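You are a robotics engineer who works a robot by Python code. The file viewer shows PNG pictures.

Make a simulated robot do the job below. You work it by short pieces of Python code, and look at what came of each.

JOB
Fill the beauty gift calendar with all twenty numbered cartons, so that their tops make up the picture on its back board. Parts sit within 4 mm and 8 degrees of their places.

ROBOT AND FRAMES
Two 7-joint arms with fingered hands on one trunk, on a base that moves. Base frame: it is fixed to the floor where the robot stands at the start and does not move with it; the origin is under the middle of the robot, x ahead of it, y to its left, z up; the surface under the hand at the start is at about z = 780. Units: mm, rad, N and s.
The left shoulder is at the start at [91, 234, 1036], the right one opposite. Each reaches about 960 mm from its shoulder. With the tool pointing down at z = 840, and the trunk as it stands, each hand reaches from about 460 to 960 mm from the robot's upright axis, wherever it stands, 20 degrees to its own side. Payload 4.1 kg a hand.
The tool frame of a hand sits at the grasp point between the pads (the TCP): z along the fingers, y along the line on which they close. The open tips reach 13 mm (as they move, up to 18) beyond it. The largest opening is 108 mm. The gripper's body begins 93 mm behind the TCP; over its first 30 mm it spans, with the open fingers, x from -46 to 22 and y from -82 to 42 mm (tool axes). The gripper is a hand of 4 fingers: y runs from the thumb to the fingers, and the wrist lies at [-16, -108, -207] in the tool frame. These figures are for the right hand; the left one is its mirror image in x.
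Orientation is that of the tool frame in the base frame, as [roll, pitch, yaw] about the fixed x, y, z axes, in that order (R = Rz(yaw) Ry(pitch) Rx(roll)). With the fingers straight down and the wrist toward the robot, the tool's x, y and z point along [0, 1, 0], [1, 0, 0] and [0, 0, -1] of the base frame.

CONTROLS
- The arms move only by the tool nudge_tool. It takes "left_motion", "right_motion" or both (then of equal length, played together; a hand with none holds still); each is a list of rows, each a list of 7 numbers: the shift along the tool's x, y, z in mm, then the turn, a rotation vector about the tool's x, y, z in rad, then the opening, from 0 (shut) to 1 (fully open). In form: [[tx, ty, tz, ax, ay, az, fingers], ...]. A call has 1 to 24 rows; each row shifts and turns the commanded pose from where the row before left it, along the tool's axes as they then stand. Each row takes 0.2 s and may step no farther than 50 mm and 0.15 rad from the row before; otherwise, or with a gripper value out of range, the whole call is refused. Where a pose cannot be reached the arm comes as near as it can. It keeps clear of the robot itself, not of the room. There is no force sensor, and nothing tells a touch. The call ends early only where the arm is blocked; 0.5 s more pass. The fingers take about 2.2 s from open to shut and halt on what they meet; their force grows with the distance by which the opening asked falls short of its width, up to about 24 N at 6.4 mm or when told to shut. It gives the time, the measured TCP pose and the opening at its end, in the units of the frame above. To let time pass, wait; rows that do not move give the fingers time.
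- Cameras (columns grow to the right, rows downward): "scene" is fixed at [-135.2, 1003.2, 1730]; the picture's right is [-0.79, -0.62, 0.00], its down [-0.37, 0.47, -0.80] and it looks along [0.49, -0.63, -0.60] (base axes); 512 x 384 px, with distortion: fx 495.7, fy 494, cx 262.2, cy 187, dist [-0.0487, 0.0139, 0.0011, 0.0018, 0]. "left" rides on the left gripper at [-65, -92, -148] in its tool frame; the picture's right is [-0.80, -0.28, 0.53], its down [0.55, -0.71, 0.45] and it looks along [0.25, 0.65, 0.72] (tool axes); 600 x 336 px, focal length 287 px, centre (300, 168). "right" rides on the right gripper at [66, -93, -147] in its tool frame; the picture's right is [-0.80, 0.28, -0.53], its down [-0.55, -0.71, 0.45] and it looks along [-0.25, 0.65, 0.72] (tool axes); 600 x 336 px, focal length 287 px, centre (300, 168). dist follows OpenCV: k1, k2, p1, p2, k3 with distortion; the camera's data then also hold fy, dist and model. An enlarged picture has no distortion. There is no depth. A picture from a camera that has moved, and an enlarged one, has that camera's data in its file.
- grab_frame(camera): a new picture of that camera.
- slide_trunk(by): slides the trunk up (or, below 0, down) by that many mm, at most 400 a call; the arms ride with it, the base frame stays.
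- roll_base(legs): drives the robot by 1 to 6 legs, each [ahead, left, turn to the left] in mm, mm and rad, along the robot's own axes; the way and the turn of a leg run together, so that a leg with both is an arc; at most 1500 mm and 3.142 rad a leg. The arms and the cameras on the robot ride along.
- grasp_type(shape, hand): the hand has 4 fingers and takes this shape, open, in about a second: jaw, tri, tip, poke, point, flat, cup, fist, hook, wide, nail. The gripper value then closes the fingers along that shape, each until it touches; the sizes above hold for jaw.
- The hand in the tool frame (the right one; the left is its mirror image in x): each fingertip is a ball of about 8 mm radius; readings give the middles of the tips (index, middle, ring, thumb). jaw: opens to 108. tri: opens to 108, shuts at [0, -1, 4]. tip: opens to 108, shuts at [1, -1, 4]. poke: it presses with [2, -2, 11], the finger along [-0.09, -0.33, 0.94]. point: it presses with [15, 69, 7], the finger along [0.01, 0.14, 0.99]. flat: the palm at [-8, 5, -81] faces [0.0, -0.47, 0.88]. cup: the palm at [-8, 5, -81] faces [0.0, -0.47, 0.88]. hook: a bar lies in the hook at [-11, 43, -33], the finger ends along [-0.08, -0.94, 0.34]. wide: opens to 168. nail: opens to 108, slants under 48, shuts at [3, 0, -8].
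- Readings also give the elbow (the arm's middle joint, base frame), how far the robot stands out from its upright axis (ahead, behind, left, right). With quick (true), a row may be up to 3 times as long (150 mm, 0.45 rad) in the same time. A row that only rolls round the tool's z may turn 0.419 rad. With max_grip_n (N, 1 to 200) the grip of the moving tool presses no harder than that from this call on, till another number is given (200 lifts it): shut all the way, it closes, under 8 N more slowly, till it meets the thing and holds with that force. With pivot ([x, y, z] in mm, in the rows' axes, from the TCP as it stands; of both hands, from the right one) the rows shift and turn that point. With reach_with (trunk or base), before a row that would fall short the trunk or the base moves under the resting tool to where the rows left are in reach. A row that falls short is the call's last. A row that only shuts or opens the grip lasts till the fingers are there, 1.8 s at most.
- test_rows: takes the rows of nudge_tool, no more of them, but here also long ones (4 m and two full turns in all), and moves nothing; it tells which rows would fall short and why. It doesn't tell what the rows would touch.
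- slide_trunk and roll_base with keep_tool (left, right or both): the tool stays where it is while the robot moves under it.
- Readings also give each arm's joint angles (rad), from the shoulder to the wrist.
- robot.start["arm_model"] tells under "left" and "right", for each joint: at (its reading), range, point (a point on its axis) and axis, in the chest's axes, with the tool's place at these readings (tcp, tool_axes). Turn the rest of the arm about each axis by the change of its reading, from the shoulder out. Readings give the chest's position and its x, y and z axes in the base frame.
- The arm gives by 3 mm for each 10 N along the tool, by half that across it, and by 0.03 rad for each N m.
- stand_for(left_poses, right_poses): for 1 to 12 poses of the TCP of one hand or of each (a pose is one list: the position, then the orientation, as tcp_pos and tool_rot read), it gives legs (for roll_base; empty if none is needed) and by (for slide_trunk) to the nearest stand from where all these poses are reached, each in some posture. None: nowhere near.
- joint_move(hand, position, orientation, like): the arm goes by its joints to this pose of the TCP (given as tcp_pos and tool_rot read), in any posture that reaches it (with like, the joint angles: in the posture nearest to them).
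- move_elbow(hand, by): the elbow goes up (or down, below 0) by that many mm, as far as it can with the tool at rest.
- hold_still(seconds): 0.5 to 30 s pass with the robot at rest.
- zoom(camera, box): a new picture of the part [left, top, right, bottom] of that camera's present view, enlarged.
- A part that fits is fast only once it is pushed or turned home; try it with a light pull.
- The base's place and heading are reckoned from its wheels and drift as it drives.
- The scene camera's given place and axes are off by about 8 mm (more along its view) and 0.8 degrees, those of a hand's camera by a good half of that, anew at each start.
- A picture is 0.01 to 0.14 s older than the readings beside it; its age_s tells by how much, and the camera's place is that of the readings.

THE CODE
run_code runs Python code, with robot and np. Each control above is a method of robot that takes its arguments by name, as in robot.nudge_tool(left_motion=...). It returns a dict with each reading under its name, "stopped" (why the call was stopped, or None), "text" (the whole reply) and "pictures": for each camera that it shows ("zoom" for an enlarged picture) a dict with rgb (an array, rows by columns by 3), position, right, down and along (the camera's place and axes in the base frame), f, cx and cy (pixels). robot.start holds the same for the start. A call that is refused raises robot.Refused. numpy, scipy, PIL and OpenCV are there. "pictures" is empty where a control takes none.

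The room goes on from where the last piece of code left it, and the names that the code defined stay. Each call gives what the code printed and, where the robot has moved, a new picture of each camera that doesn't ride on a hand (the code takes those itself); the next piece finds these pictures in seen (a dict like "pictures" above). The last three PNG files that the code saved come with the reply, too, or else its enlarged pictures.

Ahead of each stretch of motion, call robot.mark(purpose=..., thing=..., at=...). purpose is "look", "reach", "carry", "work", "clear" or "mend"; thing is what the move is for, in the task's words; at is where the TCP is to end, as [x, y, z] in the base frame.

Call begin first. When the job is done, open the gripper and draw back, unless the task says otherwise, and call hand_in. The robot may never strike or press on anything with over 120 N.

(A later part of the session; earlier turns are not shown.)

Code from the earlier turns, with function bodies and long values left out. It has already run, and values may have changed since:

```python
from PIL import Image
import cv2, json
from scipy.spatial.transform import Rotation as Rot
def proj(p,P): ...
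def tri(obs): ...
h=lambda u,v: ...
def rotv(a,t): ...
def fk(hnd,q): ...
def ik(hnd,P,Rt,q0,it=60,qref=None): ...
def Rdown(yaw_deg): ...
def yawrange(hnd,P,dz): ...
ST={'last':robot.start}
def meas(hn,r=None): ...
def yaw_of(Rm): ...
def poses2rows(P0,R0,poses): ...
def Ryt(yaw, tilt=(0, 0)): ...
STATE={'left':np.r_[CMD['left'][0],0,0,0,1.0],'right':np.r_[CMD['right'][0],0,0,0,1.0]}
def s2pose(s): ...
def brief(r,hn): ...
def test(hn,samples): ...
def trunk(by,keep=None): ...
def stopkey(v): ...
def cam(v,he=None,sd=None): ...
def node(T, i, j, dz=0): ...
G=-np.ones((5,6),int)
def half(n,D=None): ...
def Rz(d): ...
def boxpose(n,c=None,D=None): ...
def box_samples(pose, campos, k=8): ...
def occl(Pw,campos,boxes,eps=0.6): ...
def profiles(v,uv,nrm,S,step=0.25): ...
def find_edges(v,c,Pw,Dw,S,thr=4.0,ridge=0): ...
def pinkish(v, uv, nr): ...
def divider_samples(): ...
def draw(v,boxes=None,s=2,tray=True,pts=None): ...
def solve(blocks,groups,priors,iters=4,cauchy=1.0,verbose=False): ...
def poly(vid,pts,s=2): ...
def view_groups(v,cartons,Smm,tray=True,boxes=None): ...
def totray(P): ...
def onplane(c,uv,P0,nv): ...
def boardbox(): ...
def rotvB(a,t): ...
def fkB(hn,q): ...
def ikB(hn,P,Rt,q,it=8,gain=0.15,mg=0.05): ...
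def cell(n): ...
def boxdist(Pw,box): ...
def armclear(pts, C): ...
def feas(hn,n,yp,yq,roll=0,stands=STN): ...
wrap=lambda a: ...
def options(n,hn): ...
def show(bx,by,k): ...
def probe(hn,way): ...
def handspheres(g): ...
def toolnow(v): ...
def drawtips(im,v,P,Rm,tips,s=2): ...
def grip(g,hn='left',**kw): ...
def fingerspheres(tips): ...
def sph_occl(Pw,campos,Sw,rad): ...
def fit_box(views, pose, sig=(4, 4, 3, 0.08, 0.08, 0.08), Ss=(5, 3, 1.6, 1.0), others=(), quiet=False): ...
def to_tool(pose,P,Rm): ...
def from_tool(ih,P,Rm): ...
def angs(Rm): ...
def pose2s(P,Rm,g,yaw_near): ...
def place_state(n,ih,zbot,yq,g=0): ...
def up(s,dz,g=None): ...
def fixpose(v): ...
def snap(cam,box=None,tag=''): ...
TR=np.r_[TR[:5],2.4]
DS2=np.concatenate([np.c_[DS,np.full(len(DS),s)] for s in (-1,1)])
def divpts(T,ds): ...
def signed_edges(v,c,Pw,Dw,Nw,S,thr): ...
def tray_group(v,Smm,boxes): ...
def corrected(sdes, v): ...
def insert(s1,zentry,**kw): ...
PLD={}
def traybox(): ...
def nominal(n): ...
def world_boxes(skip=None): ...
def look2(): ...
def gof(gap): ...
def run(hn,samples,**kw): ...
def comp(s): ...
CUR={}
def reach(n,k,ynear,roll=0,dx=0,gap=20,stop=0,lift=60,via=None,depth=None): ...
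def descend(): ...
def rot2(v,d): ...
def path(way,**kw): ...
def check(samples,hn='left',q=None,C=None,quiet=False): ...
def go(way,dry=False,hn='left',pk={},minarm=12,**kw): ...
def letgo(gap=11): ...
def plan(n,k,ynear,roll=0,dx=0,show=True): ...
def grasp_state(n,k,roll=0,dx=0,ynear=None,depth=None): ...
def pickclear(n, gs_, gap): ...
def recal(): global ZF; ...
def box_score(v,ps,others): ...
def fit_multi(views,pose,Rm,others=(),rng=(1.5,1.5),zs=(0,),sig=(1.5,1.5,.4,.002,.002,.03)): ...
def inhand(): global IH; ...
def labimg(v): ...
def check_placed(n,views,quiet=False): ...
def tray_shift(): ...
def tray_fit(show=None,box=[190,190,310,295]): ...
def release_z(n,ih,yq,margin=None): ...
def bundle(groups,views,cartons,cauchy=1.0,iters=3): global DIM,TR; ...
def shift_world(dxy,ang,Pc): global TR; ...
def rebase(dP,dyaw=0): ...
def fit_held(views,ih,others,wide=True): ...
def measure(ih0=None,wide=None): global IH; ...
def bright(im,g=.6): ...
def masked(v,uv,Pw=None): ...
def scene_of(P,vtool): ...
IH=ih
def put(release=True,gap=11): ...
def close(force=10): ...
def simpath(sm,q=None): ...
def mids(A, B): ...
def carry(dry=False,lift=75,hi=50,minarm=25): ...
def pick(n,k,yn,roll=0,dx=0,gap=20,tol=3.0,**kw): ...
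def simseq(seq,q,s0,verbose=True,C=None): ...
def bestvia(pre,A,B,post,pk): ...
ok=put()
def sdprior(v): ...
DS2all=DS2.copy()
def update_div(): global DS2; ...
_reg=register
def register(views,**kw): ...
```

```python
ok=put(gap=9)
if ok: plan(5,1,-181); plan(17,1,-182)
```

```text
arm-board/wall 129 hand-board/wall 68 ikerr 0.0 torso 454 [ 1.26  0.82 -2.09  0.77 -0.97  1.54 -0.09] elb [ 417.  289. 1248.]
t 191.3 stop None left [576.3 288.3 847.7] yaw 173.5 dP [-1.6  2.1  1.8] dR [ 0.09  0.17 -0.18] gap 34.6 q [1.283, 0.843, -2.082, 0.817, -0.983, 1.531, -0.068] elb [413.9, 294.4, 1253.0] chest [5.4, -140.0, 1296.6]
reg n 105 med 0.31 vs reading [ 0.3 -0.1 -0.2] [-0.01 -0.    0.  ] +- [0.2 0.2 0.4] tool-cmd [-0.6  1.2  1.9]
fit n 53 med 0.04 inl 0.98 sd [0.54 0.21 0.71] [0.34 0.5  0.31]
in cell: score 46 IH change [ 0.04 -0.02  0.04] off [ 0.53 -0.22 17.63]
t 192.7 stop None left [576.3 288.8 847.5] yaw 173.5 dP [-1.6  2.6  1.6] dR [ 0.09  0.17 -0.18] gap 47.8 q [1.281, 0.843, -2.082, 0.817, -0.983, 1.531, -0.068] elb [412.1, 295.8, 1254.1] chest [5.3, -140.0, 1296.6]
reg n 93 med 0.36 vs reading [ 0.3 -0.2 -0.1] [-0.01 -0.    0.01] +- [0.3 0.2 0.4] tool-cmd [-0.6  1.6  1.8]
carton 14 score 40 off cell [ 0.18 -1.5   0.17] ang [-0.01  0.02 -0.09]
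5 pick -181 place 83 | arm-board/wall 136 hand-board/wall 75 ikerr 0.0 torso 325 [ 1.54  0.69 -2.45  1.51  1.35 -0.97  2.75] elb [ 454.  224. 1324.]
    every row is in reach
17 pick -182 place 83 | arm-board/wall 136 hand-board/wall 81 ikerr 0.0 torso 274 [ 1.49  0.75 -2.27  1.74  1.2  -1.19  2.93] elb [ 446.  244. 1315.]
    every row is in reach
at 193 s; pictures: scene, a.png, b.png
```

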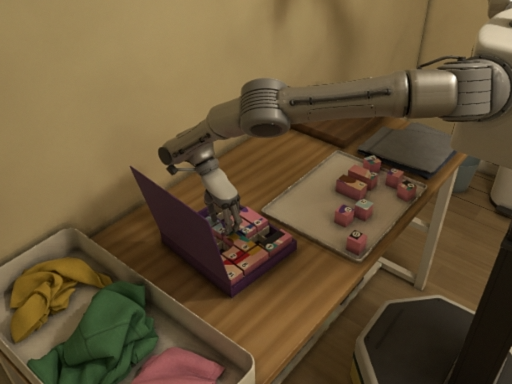

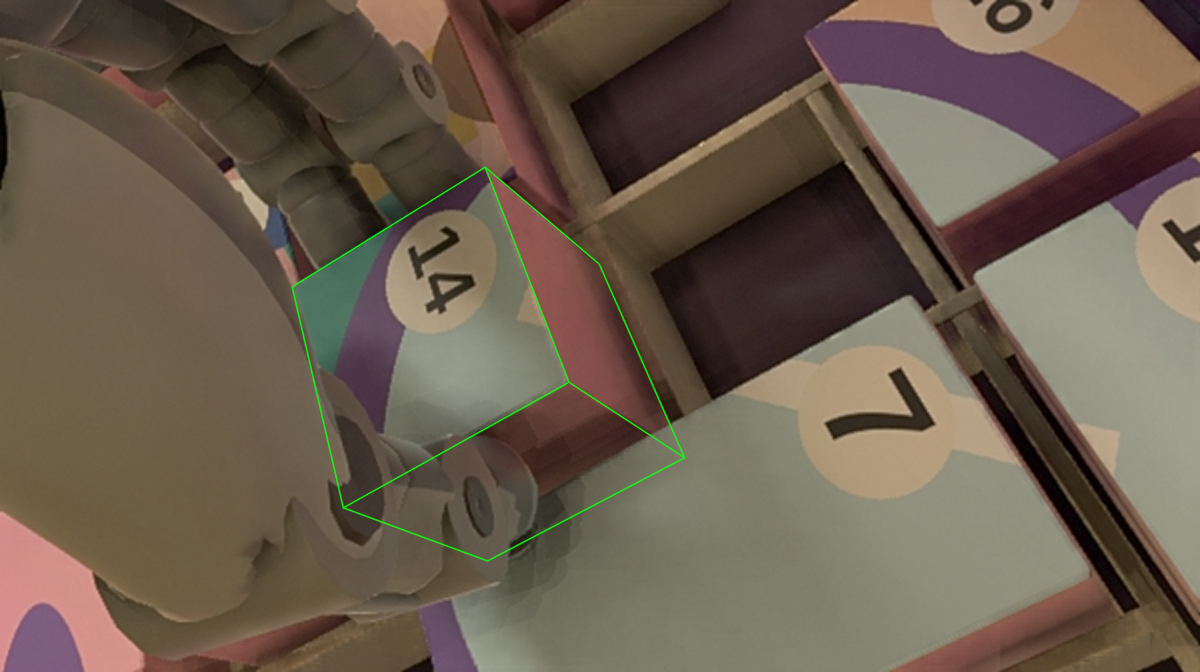

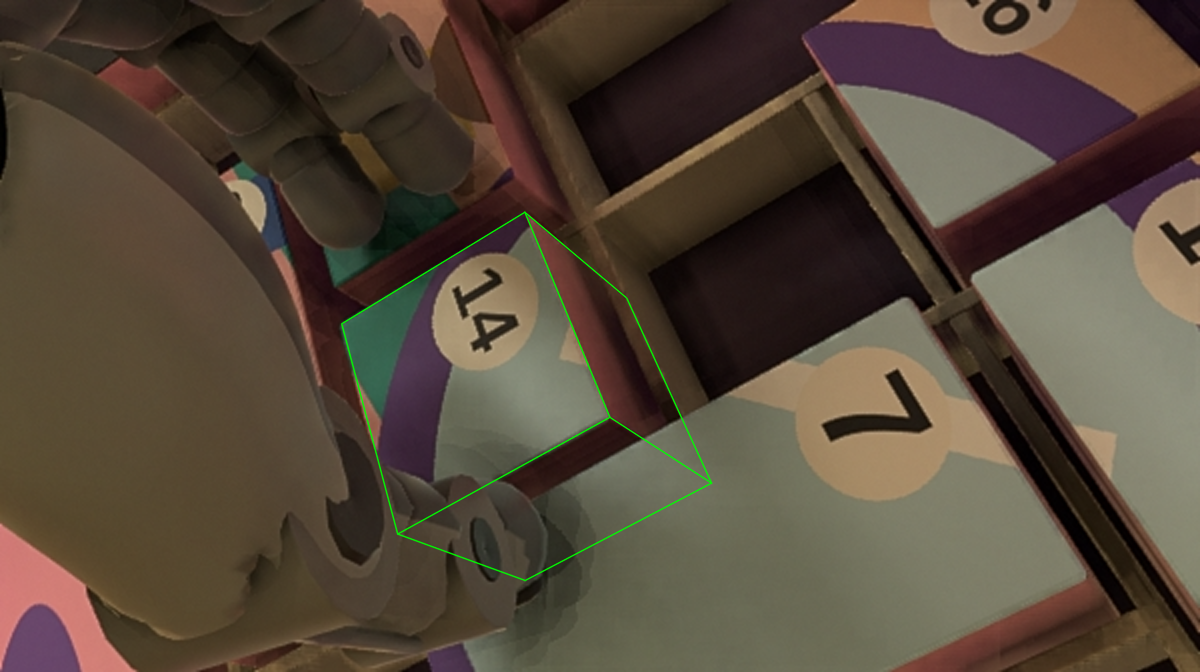

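```python
BIAS=np.array([-1.1,0.2,1.2])
pick(5,1,-181,dx=-1,gap=16); carry()
```

```text
near: {}
arm-board/wall 131 hand-board/wall 71 ikerr 0.0 torso 327 [ 1.37  0.23 -1.97  1.25 -0.87  1.15  0.92] elb [ 463.   66. 1217.]
t 197.4 stop None left [ 402.6 -187.1  824.1] yaw 178.8 dP [-1.3  0.4 -0.4] dR [0.06 0.15 0.18] gap 104.4 q [1.367, 0.23, -1.962, 1.25, -0.892, 1.154, 0.93] elb [460.4, 70.6, 1219.2] chest [4.9, -141.5, 1303.9]
reg n 377 med 0.15 vs reading [0.3 0.2 0.2] [ 0.02 -0.04 -0.02] +- [0.3 0.2 0.2] tool-cmd [-0.2  0.3  0.4]
grasp error (tool) [-0.1 -0.9  0.8] world [ 0.9  0.1 -0.8]
t 198.7 stop None left [ 402.6 -187.1  824. ] yaw 178.8 dP [-1.3  0.4 -0.5] dR [0.18 0.37 0.19] gap 91.0 q [1.367, 0.23, -1.962, 1.25, -0.892, 1.154, 0.93] elb [460.4, 70.6, 1219.2] chest [4.9, -141.6, 1303.9]
t 199.8 stop None left [ 402.6 -187.1  823.9] yaw 178.7 dP [-1.3  0.4 -0.6] dR [0.18 0.32 0.01] gap 87.3 q [1.367, 0.23, -1.963, 1.25, -0.892, 1.154, 0.93] elb [460.4, 70.6, 1219.2] chest [4.9, -141.6, 1303.9]
tips [[-9.0, 51.8, 6.5], [10.1, 48.8, 3.8], [4.9, -46.9, 3.6]]
reg n 210 med 0.19 vs reading [0.2 0.2 0.1] [ 0.   -0.01 -0.01] +- [0.3 0.3 0.3] tool-cmd [-0.3  0.2  0.1]
fit n 115 med 0.06 inl 0.97 sd [0.18 0.11 0.31] [0.16 0.23 0.12]
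score 89 moved [-1.  -0.3 -0.9] ang [0.6 0.1 0.8] IH [ 1.9  2.2 18.1]
arm-board/wall 181 hand-board/wall 81 ikerr 0.0 torso 327 [ 1.57  0.71 -2.44  1.53  1.35 -0.99  2.72] elb [ 452.  226. 1343.]
t 210.3 stop None left [666.2 252.6 859.2] yaw 82.3 dP [-2.3  2.3 -0.1] dR [0.02 0.03 0.07] gap 83.2 q [1.346, 0.873, -2.009, 1.559, 1.119, -1.297, 2.632] elb [416.8, 294.8, 1289.9] chest [6.0, -140.1, 1304.3]
nothing to register; tool-cmd [-1.6  1.4  0.1]
fit n 117 med 0.05 inl 0.98 sd [0.1  0.2  0.36] [0.24 0.17 0.12]
best start (0, 0) score 108
frac 0.93 IH change [-0.89 -0.52 -0.52] [0.96 0.03 0.88] | off cell [ 0.27  0.61 31.96] ang [-0.87  0.16 -0.83] zrel 804.9
at 210 s; pictures: scene, c.png, a.png, b.png
```

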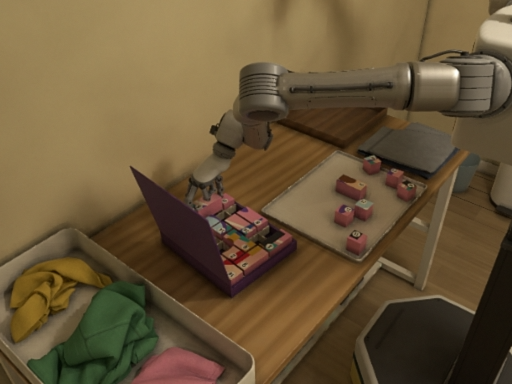

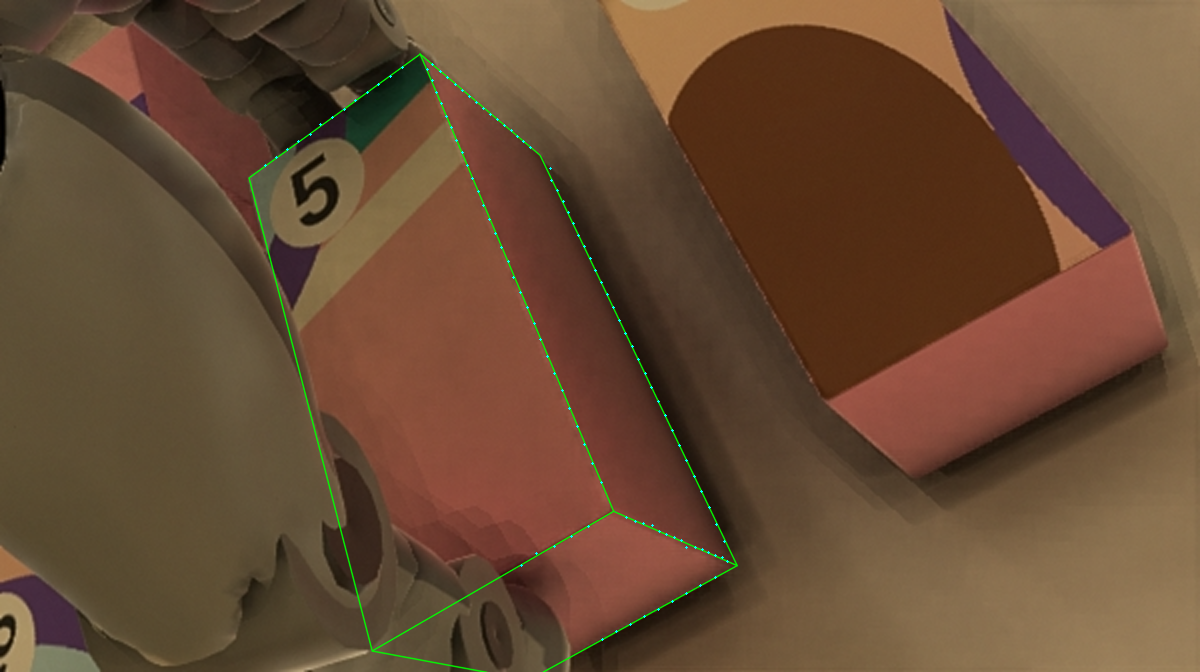

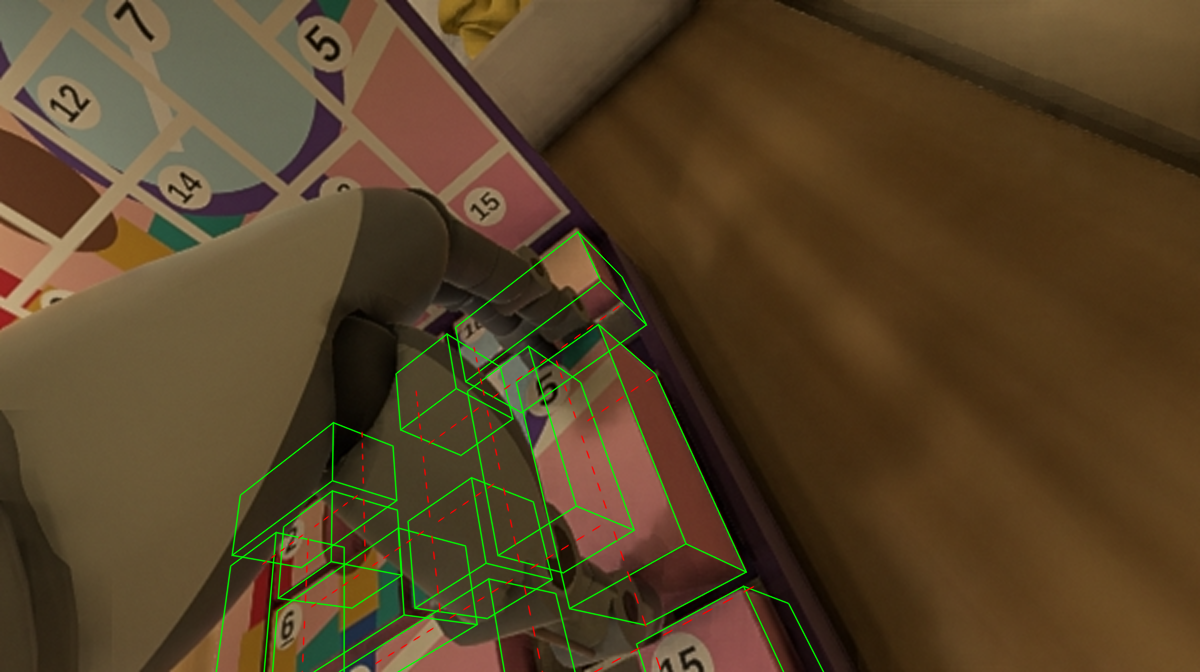

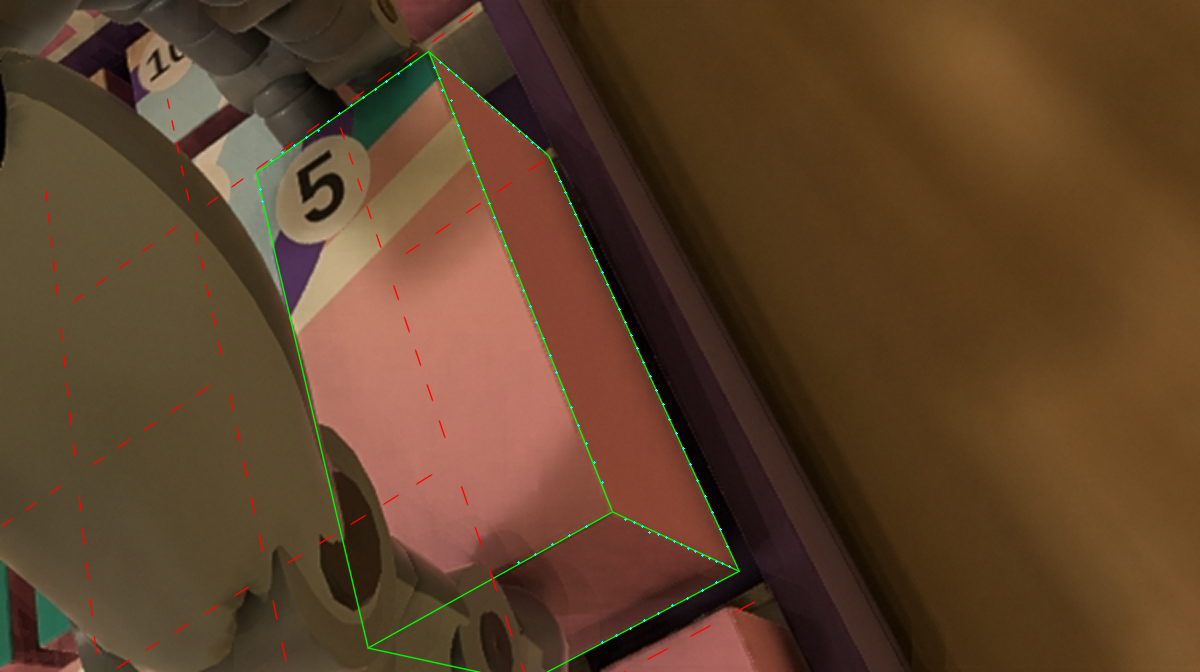

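```python
def drawrim(im,v,s=2):
    c=cam(v)
    for uu,ww in ((136.5,113.5),(144,121)):
        pts=[(-uu,-ww),(uu,-ww),(uu,ww),(-uu,ww),(-uu,-ww)]
        for A,B in zip(pts[:-1],pts[1:]):
            for t in np.linspace(0,1,70):
                p=np.array(A)*(1-t)+np.array(B)*t; P=np.r_[TR[:2],TR[4]]+Rz(TR[2])@[p[0],p[1],0]
                if (P-c['position'])@c['along']>20:
                    u=proj(c,P)*s
                    if np.abs(u).max()<3000: cv2.circle(im,tuple(u.round().astype(int)),1,(255,255,0),-1)
    return im
b=CUR['v'][1]; ps=from_tool(IH,*toolnow(b))
Image.fromarray(drawrim(bright(draw(b,[ps])),b)).save('a.png')
sz=scene_of(ps[0],b); Image.fromarray(drawrim(bright(draw(sz,[ps],tray=False),.8),sz)).save('b.png')
```

```text
at 210 s; pictures: a.png, b.png
```

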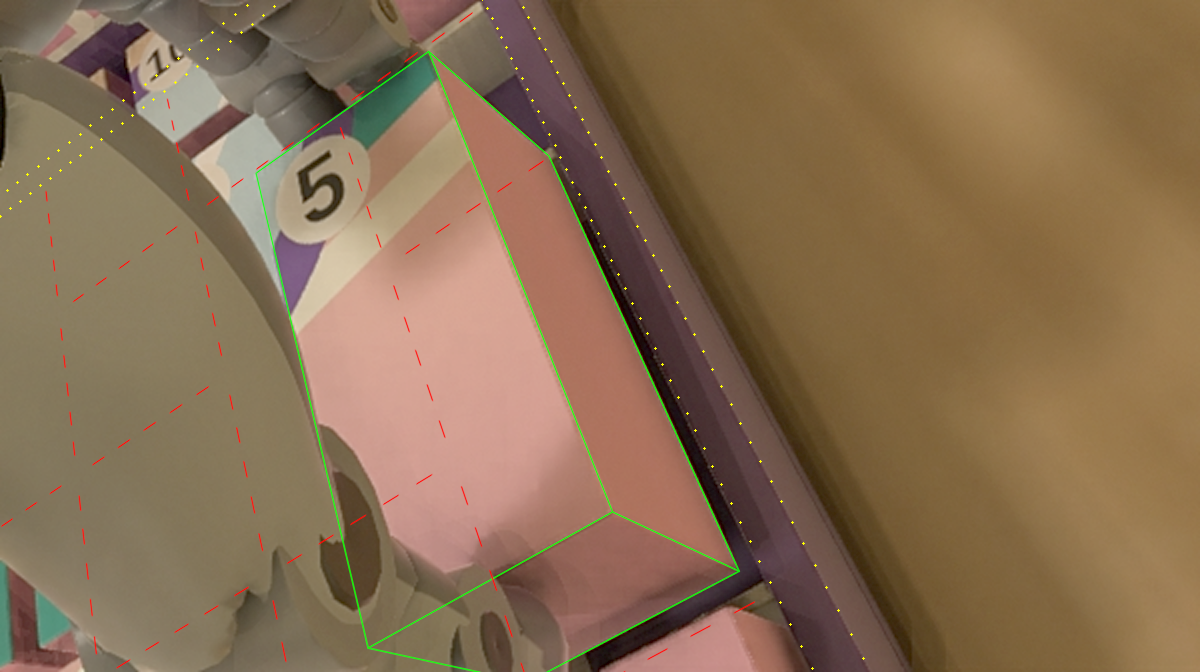

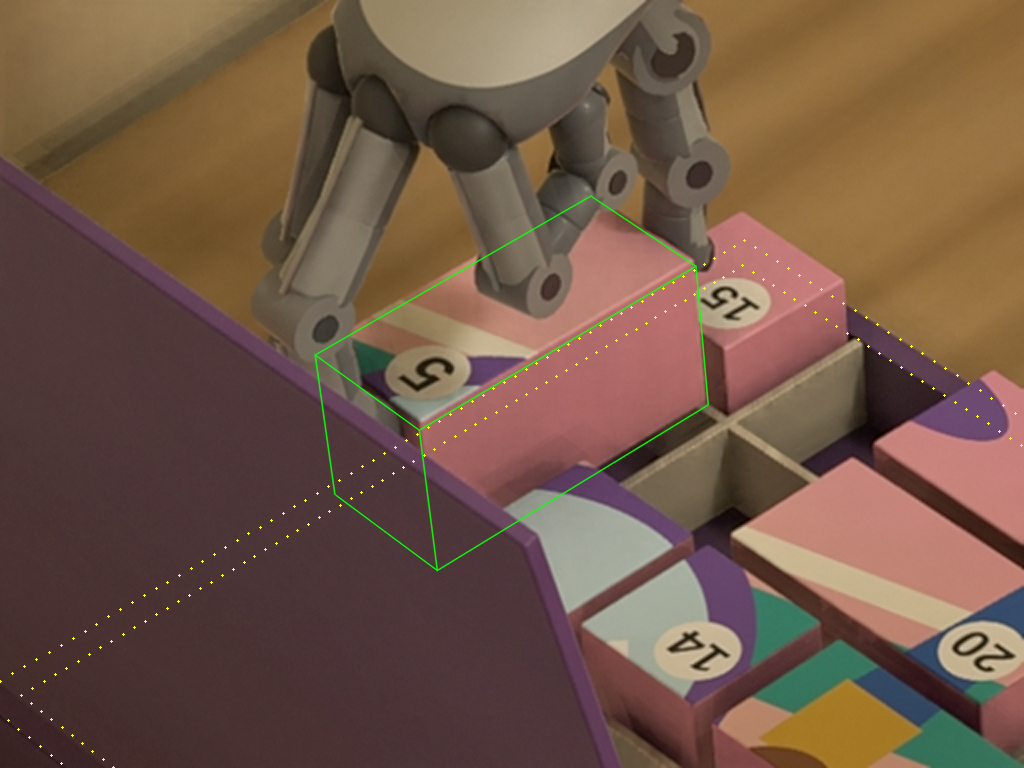

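```python
ok=put(gap=9)
if ok: plan(3,-2,-91,-8); plan(18,1,-118); plan(17,-1,-2); plan(13,1,-88); plan(12,1,-91)
```

```text
arm-board/wall 180 hand-board/wall 79 ikerr 0.0 torso 397 [ 1.31  0.82 -2.01  1.49  1.12 -1.29  2.64] elb [ 424.  284. 1274.]
t 211.6 stop None left [666.3 252.1 846.1] yaw 83.0 dP [-1.8  2.7  1.8] dR [ 0.1   0.41 -0.07] gap 83.4 q [1.323, 0.841, -2.007, 1.518, 1.117, -1.304, 2.644] elb [417.9, 288.9, 1279.9] chest [6.0, -140.1, 1304.3]
nothing to register; tool-cmd [-1.1  1.6  1.8]
fit n 75 med 0.04 inl 1.00 sd [0.24 0.54 0.65] [0.39 0.3  0.18]
in cell: score 71 IH change [0.04 0.04 0.02] off [ 0.33  0.33 18.6 ]
t 213.1 stop None left [666.2 252.2 846.5] yaw 83.0 dP [-1.9  2.8  2.2] dR [ 0.09  0.3  -0.07] gap 95.0 q [1.323, 0.841, -2.007, 1.518, 1.117, -1.306, 2.644] elb [416.0, 288.7, 1280.8] chest [5.9, -140.2, 1304.3]
nothing to register; tool-cmd [-1.2  1.7  2.2]
carton 5 score 76 off cell [-1.12  0.88  1.2 ] ang [ 0.09  0.03 -0.15]
3 pick -91 place -187 | arm-board/wall 77 hand-board/wall 18 ikerr 0.0 torso 268 [ 1.29  0.9  -2.3   0.88 -0.95  1.38 -0.08] elb [ 405.  313. 1274.]
    every row is in reach
18 pick -118 place 83 | arm-board/wall 135 hand-board/wall 18 ikerr 0.0 torso 274 [ 1.3   0.88 -2.09  1.4   1.14 -1.13  2.54] elb [ 411.  305. 1279.]
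    every row is in reach
17 pick -2 place -97 | arm-board/wall 79 hand-board/wall 89 ikerr 23.6 torso 85 [ 0.98  0.97 -1.62  0.97 -0.6   1.04  1.14] elb [ 355.  353. 1209.]
    every row is in reach
13 pick -89 place 83 | arm-board/wall 180 hand-board/wall 89 ikerr 0.0 torso 165 [ 1.28  0.9  -1.99  1.69  1.03 -1.34  2.77] elb [ 408.  309. 1274.]
    every row is in reach
12 pick -91 place 83 | arm-board/wall 135 hand-board/wall 18 ikerr 0.0 torso 182 [ 1.26  1.08 -2.09  1.74  0.94 -1.21  2.73] elb [ 366.  363. 1296.]
    every row is in reach
at 213 s; pictures: scene, a.png, b.png
```

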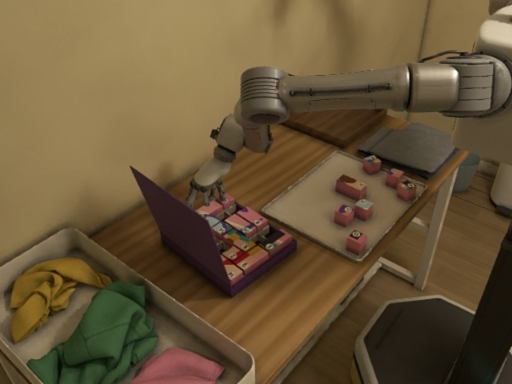

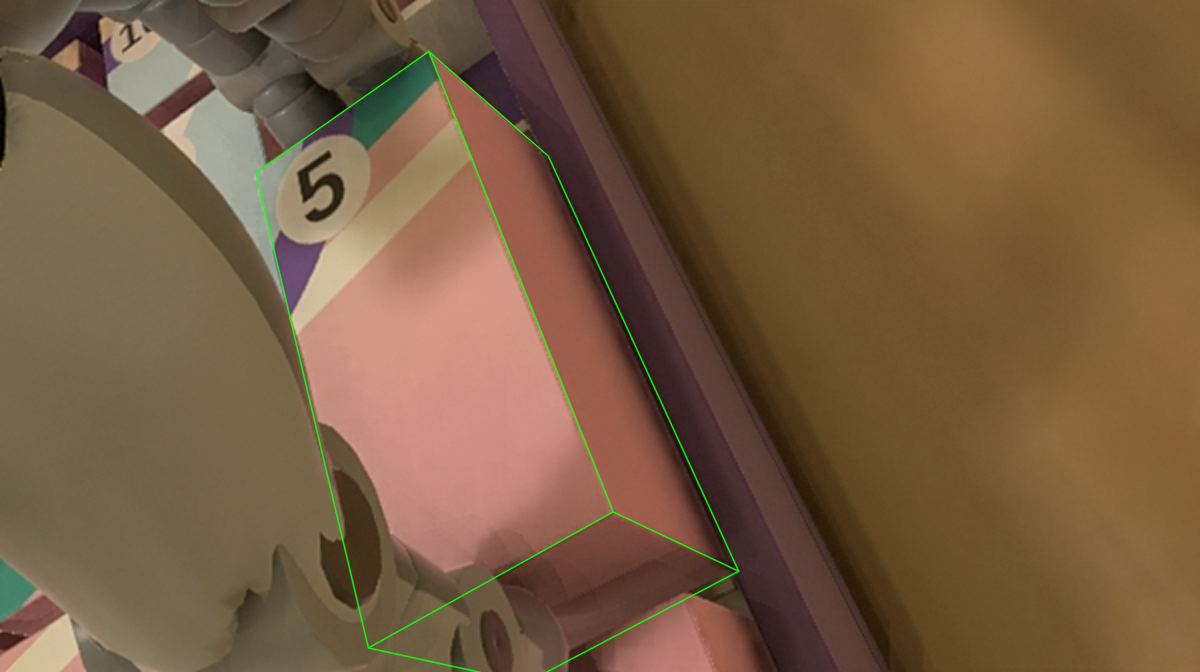

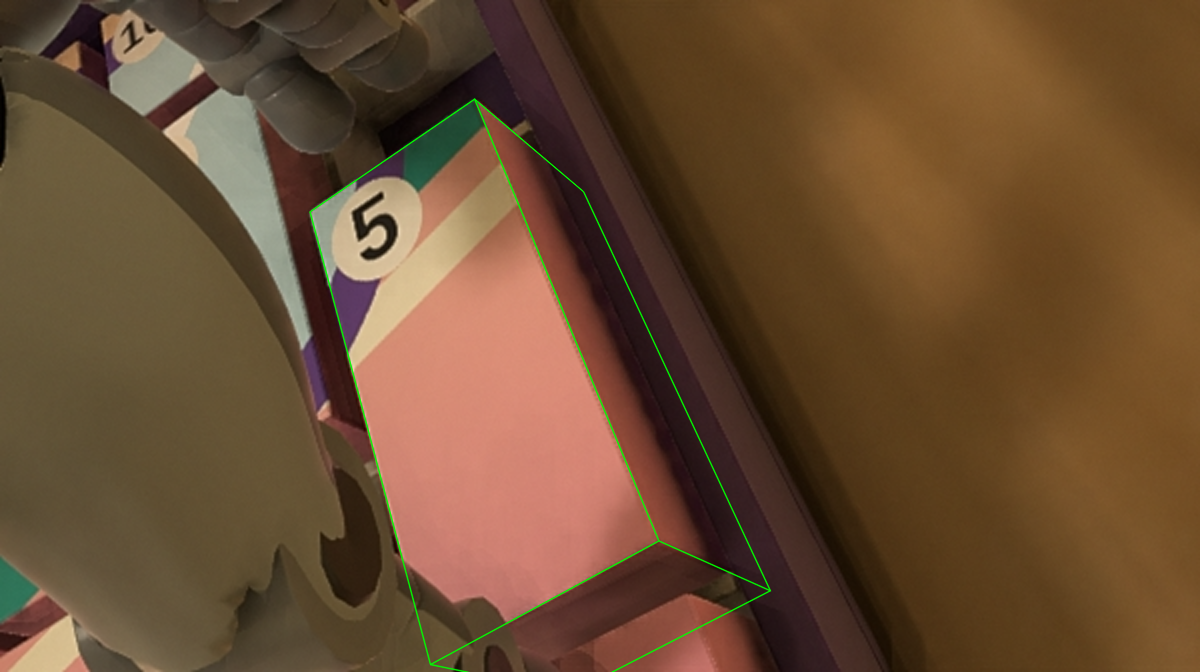

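```python
BIAS=np.array([-1.1,0.4,0.7])
pick(3,-2,-91,roll=-7,dx=-1,gap=18,depth=5.8); carry()
```

```text
near: {}
arm-board/wall 180 hand-board/wall 78 ikerr 0.0 torso 265 [ 1.35  0.66 -2.22  1.82 -0.39  0.02  1.63] elb [ 447.  229. 1261.]
t 219.9 stop None left [ 402.7 -119.3  827.4] yaw -91.2 dP [-1.1  0.9  1.8] dR [0.21 0.33 0.07] gap 58.8 q [1.374, 0.665, -2.241, 1.874, -0.244, -0.017, 1.489] elb [447.2, 231.5, 1266.3] chest [5.2, -139.6, 1302.9]
reg n 340 med 0.19 vs reading [-0.6  0.   0. ] [-0.01 -0.01 -0.03] +- [0.2 0.3 0.3] tool-cmd [-1.4  0.3  1.8]
grasp error (tool) [-0.5  0.1 -1.1] world [-0.3 -0.1  1.1]
t 221.6 stop None left [ 403.  -119.1  827.4] yaw -91.2 dP [-0.8  1.1  1.8] dR [0.21 0.33 0.07] gap 35.1 q [1.374, 0.665, -2.241, 1.874, -0.244, -0.016, 1.489] elb [447.2, 231.5, 1266.3] chest [5.2, -139.6, 1302.9]
tips [[-9.8, 23.7, 4.4], [9.3, 23.7, 3.3], [1.9, -26.2, 2.9]]
reg n 204 med 0.20 vs reading [-0.4  0.2  0. ] [-0.   -0.01 -0.02] +- [0.3 0.4 0.3] tool-cmd [-1.   0.6  1.9]
fit n 108 med 0.07 inl 0.97 sd [0.08 0.22 0.37] [0.22 0.2  0.2 ]
score 96 moved [-0.   0.3 -0.3] ang [0.1 0.  0. ] IH [ 3.5 -1.  20.2]
arm-board/wall 80 hand-board/wall 21 ikerr 0.0 torso 285 [ 1.4   0.91 -2.44  0.95 -0.84  1.34 -0.11] elb [ 409.  311. 1305.]
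t 225.9 stop None left [537.6 364.1 864.2] yaw 173.4 dP [-2.4  2.6  2. ] dR [0.21 0.28 0.21] gap 35.3 q [1.332, 0.99, -2.178, 0.981, -1.061, 1.445, -0.028] elb [389.6, 335.6, 1290.8] chest [5.3, -139.7, 1297.2]
reg n 64 med 0.26 vs reading [ 0.2 -0.2  0.2] [-0.02  0.01 -0.02] +- [0.3 0.3 0.5] tool-cmd [-1.6  1.4  2.5]
fit n 80 med 0.07 inl 0.97 sd [0.26 0.18 0.48] [0.47 0.25 0.36]
best start (0, 0) score 67
frac 0.86 IH change [-0.05 -0.3   0.3 ] [ 0.79  1.97 -0.39] | off cell [-0.41  1.04 34.03] ang [-1.83 -0.38  0.48] zrel 803.4
at 226 s; pictures: scene, c.png, a.png, b.png
```

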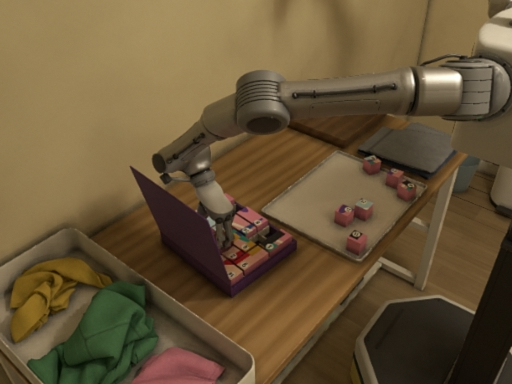

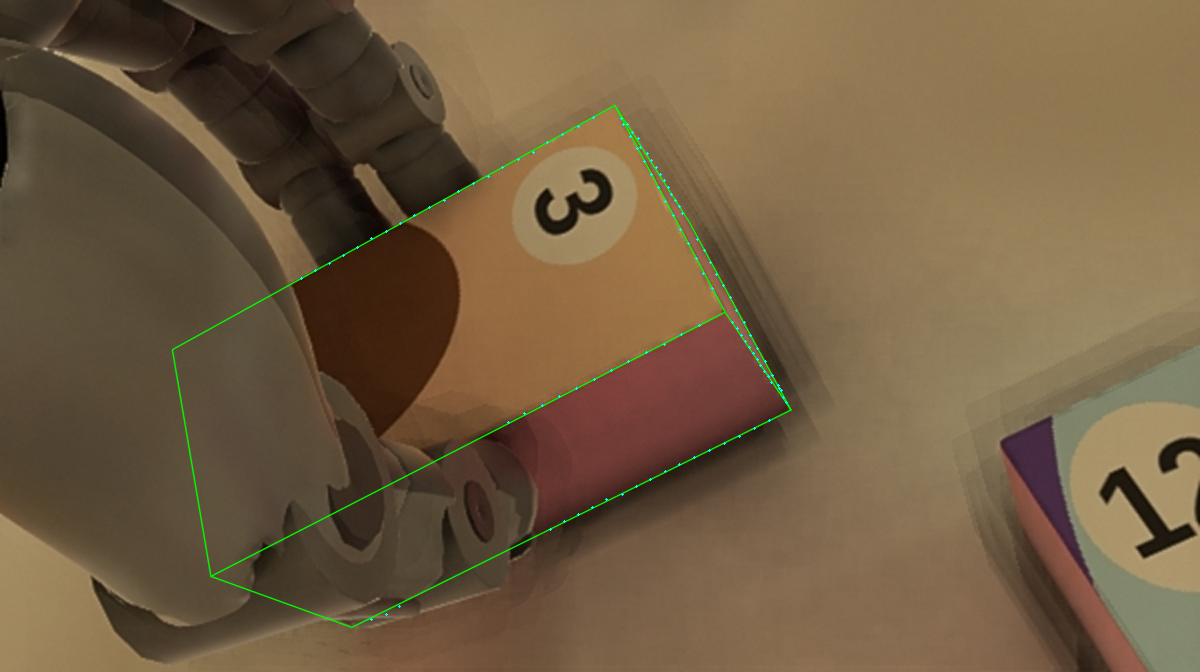

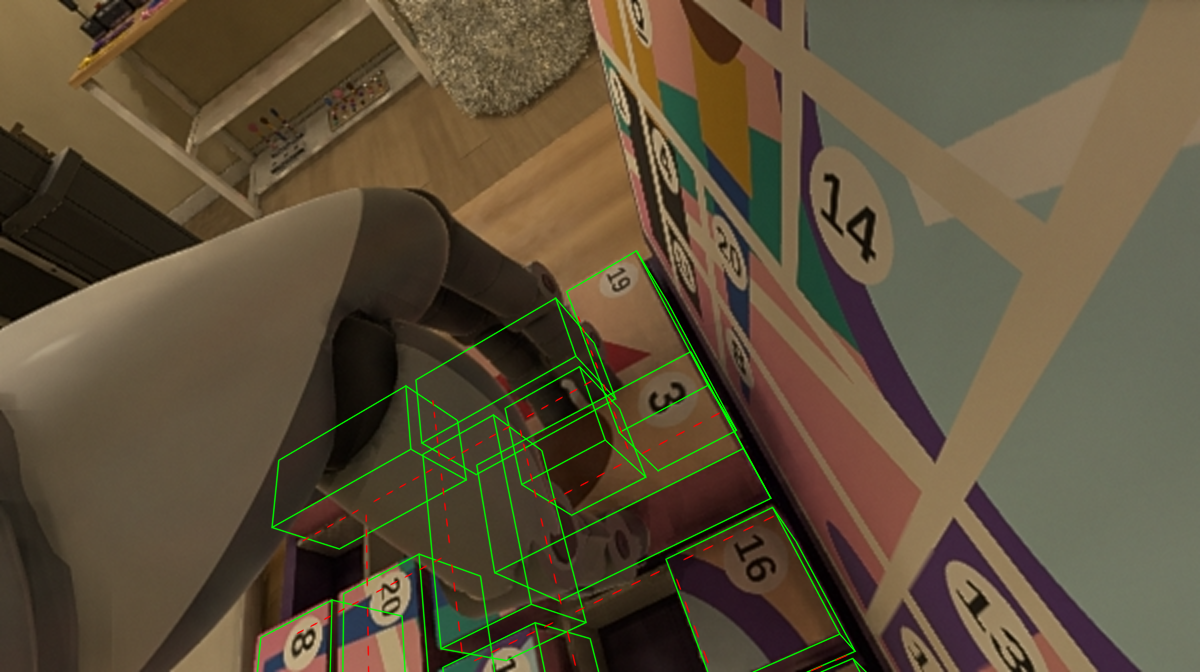

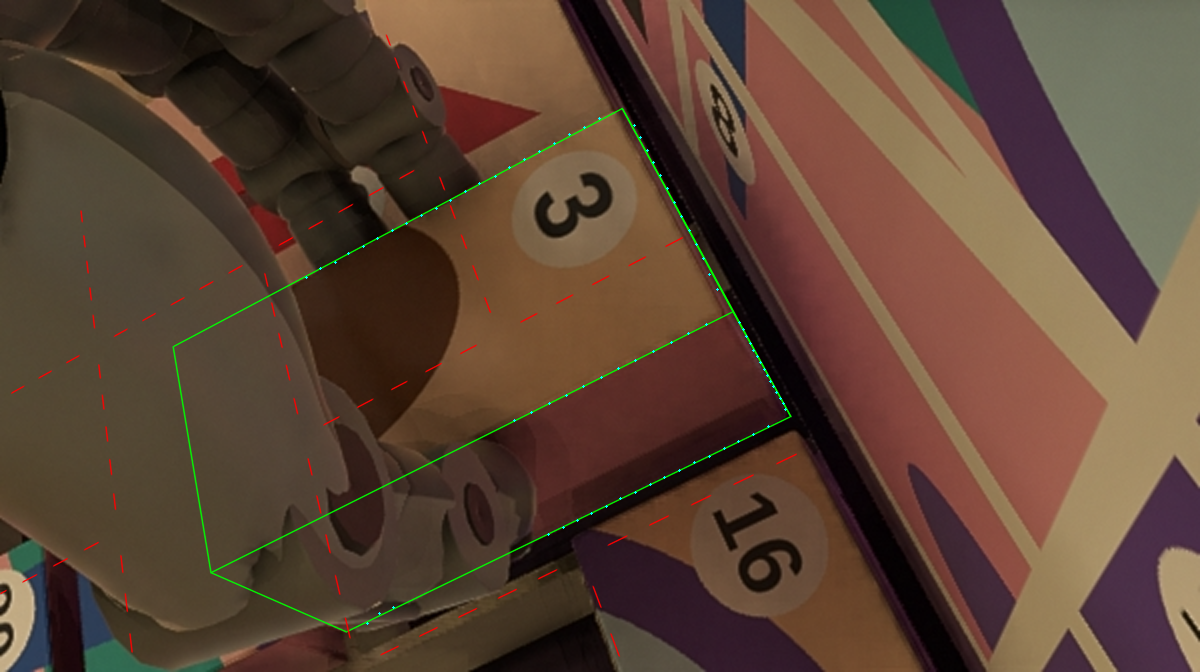

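```python
b=CUR['v'][1]; P,Rm=toolnow(b); ih0=CUR['IH0']; ih0=(ih0[0]+[0,-.45,.1],ih0[1],ih0[2])
v=snap('left',[300,160,440,290])
ps=fit_box([v],from_tool(ih0,P,Rm),sig=(.5,.5,.4,.008,.008,.01),Ss=(.5,.4),others=list(PLD.values())); IH=to_tool(ps,P,Rm)
print((IH[0]-ih0[0]).round(2),'off',((ps[0]-nominal(3)[0])@Rz(TR[2])).round(2),angs(ps[1])-[0,0,TR[2]])
Image.fromarray(drawrim(bright(draw(v,[ps],pts=v['used'])),v)).save('c.png')
```

```text
fit n 94 med 0.12 inl 0.96 sd [0.2  0.12 0.33] [0.28 0.29 0.25]
[ 0.05 -0.04  0.01] off [-0.22  0.92 34.21] [ 0.01  -0.13  -0.027]
at 226 s; pictures: c.png
```

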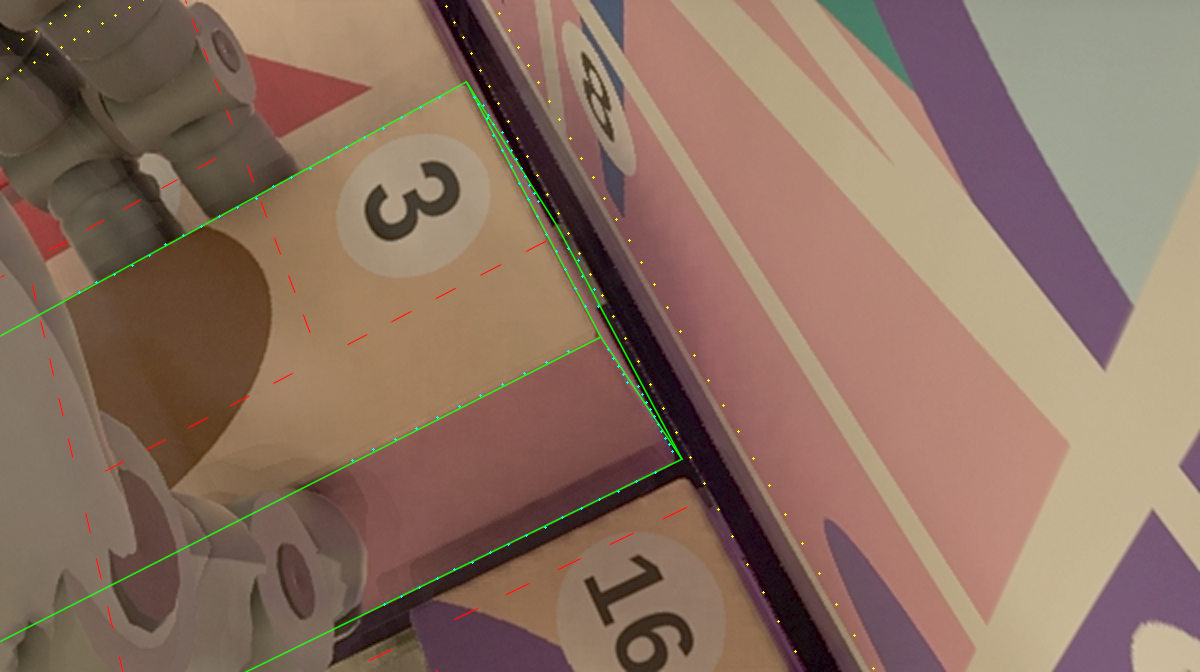

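```python
ok=put(gap=9)
if ok: plan(17,1,-182); plan(11,0,-180); plan(4,-2,-106); plan(13,0,-178); plan(18,1,-118)
```

```text
arm-board/wall 77 hand-board/wall 18 ikerr 0.0 torso 460 [ 1.28  0.94 -2.17  0.9  -1.04  1.44 -0.06] elb [ 396.  326. 1269.]
t 227.2 stop None left [535.8 361.2 846.1] yaw 173.4 dP [-4.3  0.6  2.5] dR [0.23 0.21 0.18] gap 36.0 q [1.295, 0.96, -2.171, 0.942, -1.056, 1.429, -0.035] elb [390.7, 330.7, 1275.3] chest [5.3, -139.8, 1297.2]
reg n 27 med 0.24 vs reading [ 0.2  0.1 -0.3] [ 0.01 -0.01  0.01] +- [0.6 0.3 0.5] tool-cmd [-2.5  0.2  2.2]
fit n 57 med 0.07 inl 0.91 sd [0.52 0.22 0.7 ] [0.49 0.46 0.39]
in cell: score 54 IH change [-0.32  0.16  0.21] off [-0.94 -0.87 15.05]
t 228.7 stop None left [537.7 359.9 846.2] yaw 173.4 dP [-2.4 -0.7  2.6] dR [0.23 0.21 0.18] gap 50.1 q [1.297, 0.96, -2.171, 0.939, -1.054, 1.433, -0.037] elb [392.3, 330.0, 1277.0] chest [5.2, -140.1, 1297.2]
reg n 9 med 0.10 vs reading [-0.   0.1 -0. ] [ 0.  0. -0.] +- [0.7 0.5 0.6] tool-cmd [-2.2 -0.6  2.6]
carton 3 score 49 off cell [-0.25 -1.36  0.25] ang [0.02 0.05 1.04]
17 pick -182 place 83 | arm-board/wall 90 hand-board/wall 31 ikerr 0.0 torso 274 [ 1.47  0.76 -2.23  1.73  1.18 -1.23  2.92] elb [ 442.  252. 1308.]
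    every row is in reach
11 pick -180 place -7 | arm-board/wall 90 hand-board/wall 31 ikerr 0.0 torso 199 [ 1.06  1.36 -2.13  2.06 -0.29 -0.68  2.11] elb [ 266.  437. 1291.]
    every row is in reach
4 pick -106 place -187 | arm-board/wall 90 hand-board/wall 31 ikerr 0.0 torso 142 [ 1.21  1.02 -1.95  1.27 -1.16  1.39  0.2 ] elb [ 375.  350. 1268.]
    every row is in reach
13 pick -179 place -7 | arm-board/wall 90 hand-board/wall 31 ikerr 0.0 torso 241 [ 1.36  1.13 -2.37  1.6  -0.37 -0.33  2.5 ] elb [ 355.  374. 1319.]
    every row is in reach
18 pick -118 place 83 | arm-board/wall 90 hand-board/wall 18 ikerr 0.0 torso 279 [ 1.51  0.75 -2.5   1.42  1.36 -0.88  2.64] elb [ 443.  251. 1319.]
    every row is in reach
at 229 s; pictures: scene, a.png, b.png
```

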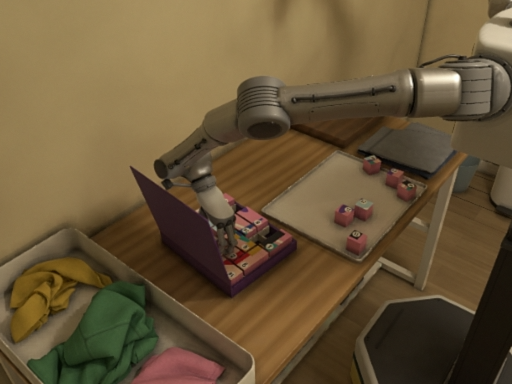

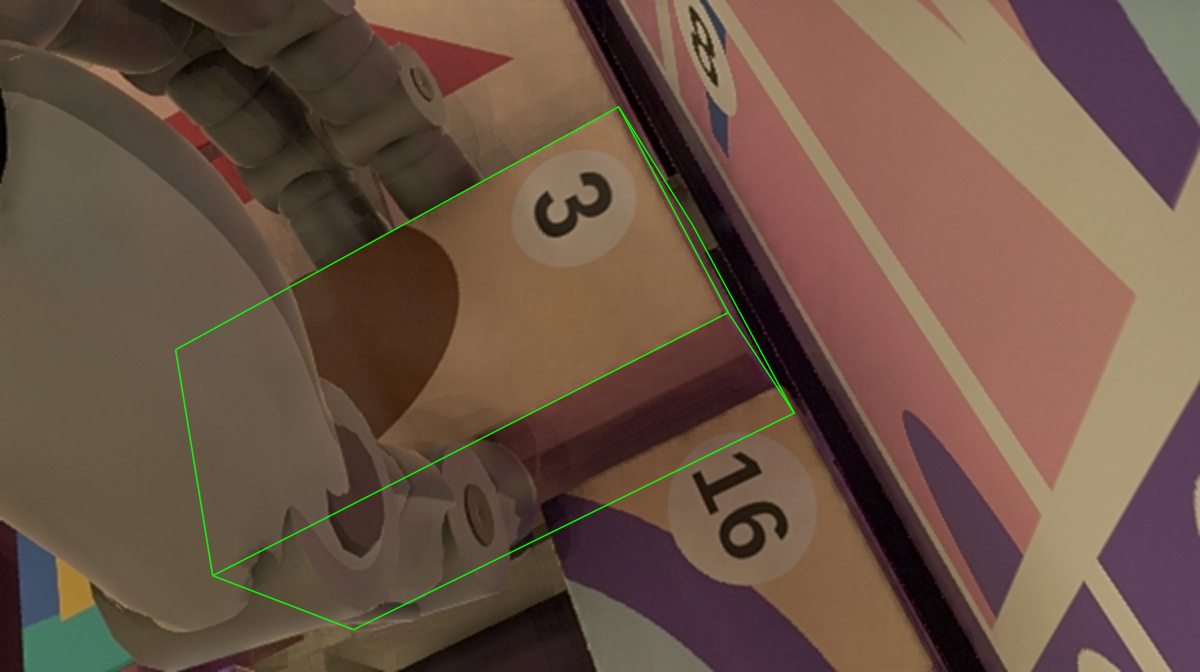

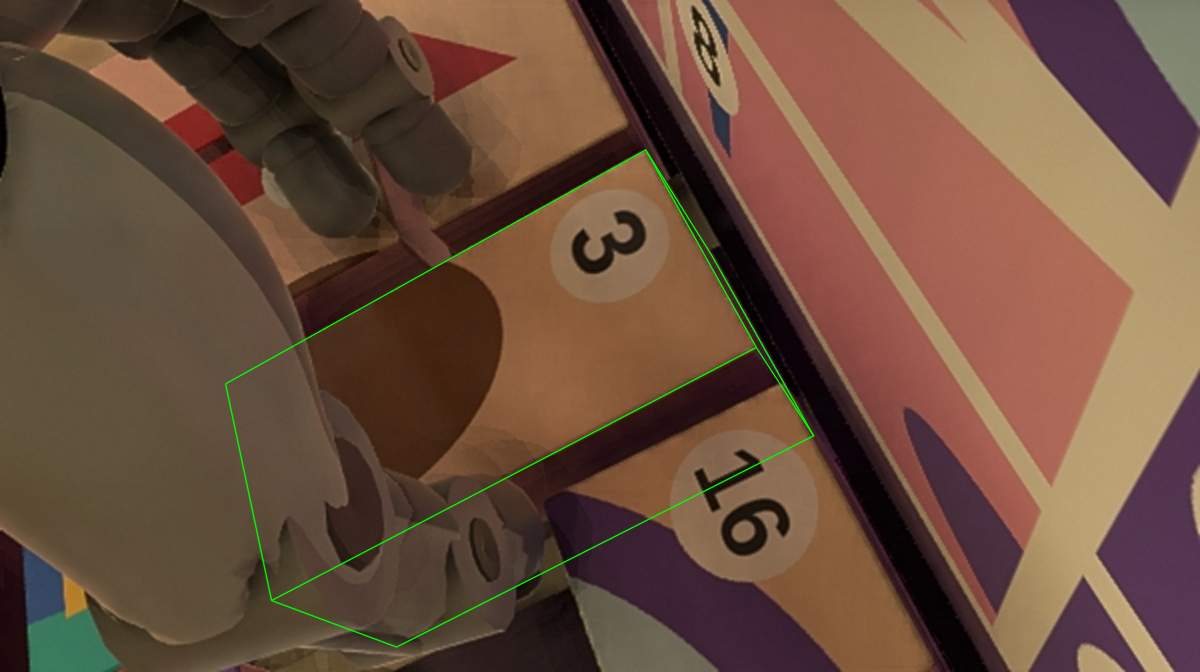

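```python
BIAS=np.array([-1.3,0.2,1.2])
pick(17,1,-182,dx=-0.5,gap=18); carry()
```

```text
near: {}
arm-board/wall 79 hand-board/wall 20 ikerr 0.0 torso 276 [ 1.34  0.69 -2.1   1.7  -1.08  1.    0.87] elb [ 444.  237. 1257.]
t 232.3 stop None left [352.7  14.9 825.6] yaw 178.1 dP [-0.5  2.7  1.1] dR [0.29 0.2  0.04] gap 56.5 q [1.354, 0.695, -2.091, 1.724, -1.086, 1.007, 0.894] elb [444.5, 241.9, 1257.9] chest [5.5, -140.4, 1295.1]
reg n 161 med 0.30 vs reading [-0.1 -0.8  0.4] [-0.03  0.01 -0.01] +- [0.4 0.3 0.4] tool-cmd [-0.1  1.1  2. ]
grasp error (tool) [-0.9 -1.1 -0.8] world [1.2 0.9 0.8]
t 235.0 stop None left [352.7  14.9 825.3] yaw 178.1 dP [-0.5  2.7  0.8] dR [0.17 0.09 0.04] gap 36.2 q [1.353, 0.695, -2.091, 1.724, -1.087, 1.007, 0.892] elb [443.3, 239.6, 1258.2] chest [5.0, -140.5, 1295.2]
tips [[-9.4, 23.8, 4.4], [8.9, 24.2, 3.7], [2.6, -27.4, 2.9]]
reg n 77 med 0.27 vs reading [-0.1 -0.7  0.4] [-0.02  0.01  0.  ] +- [0.4 0.4 0.4] tool-cmd [-0.2  1.2  1.7]
fit n 80 med 0.11 inl 0.95 sd [0.27 0.15 0.41] [0.24 0.34 0.29]
score 62 moved [ 1.   0.3 -0.7] ang [-0.1 -0.2 -0.9] IH [ 1.8 -1.  19.5]
arm-board/wall 160 hand-board/wall 159 ikerr 0.0 torso 276 [ 1.48  0.81 -2.18  1.77  1.19 -1.29  2.9 ] elb [ 437.  263. 1319.]
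t 244.6 stop None left [612.7 190.4 861.3] yaw 84.2 dP [-2.1 -0.1  0.5] dR [0.17 0.39 0.17] gap 35.9 q [1.283, 0.887, -1.866, 1.787, 1.061, -1.518, 2.819] elb [408.8, 304.8, 1266.3] chest [5.2, -140.2, 1297.2]
reg n 81 med 0.24 vs reading [ 0.1 -0.1  0.1] [ 0.02 -0.03  0.03] +- [0.4 0.4 0.4] tool-cmd [-1.1 -0.8  0.9]
fit n 79 med 0.05 inl 0.95 sd [0.14 0.32 0.53] [0.36 0.24 0.31]
best start (0, 0) score 67
frac 0.85 IH change [-0.37  0.26  0.29] [ 0.29 -0.8   0.72] | off cell [ 0.56 -0.7  31.89] ang [-0.26 -0.46 -0.5 ] zrel 788.6
at 245 s; pictures: scene, c.png, a.png, b.png
```

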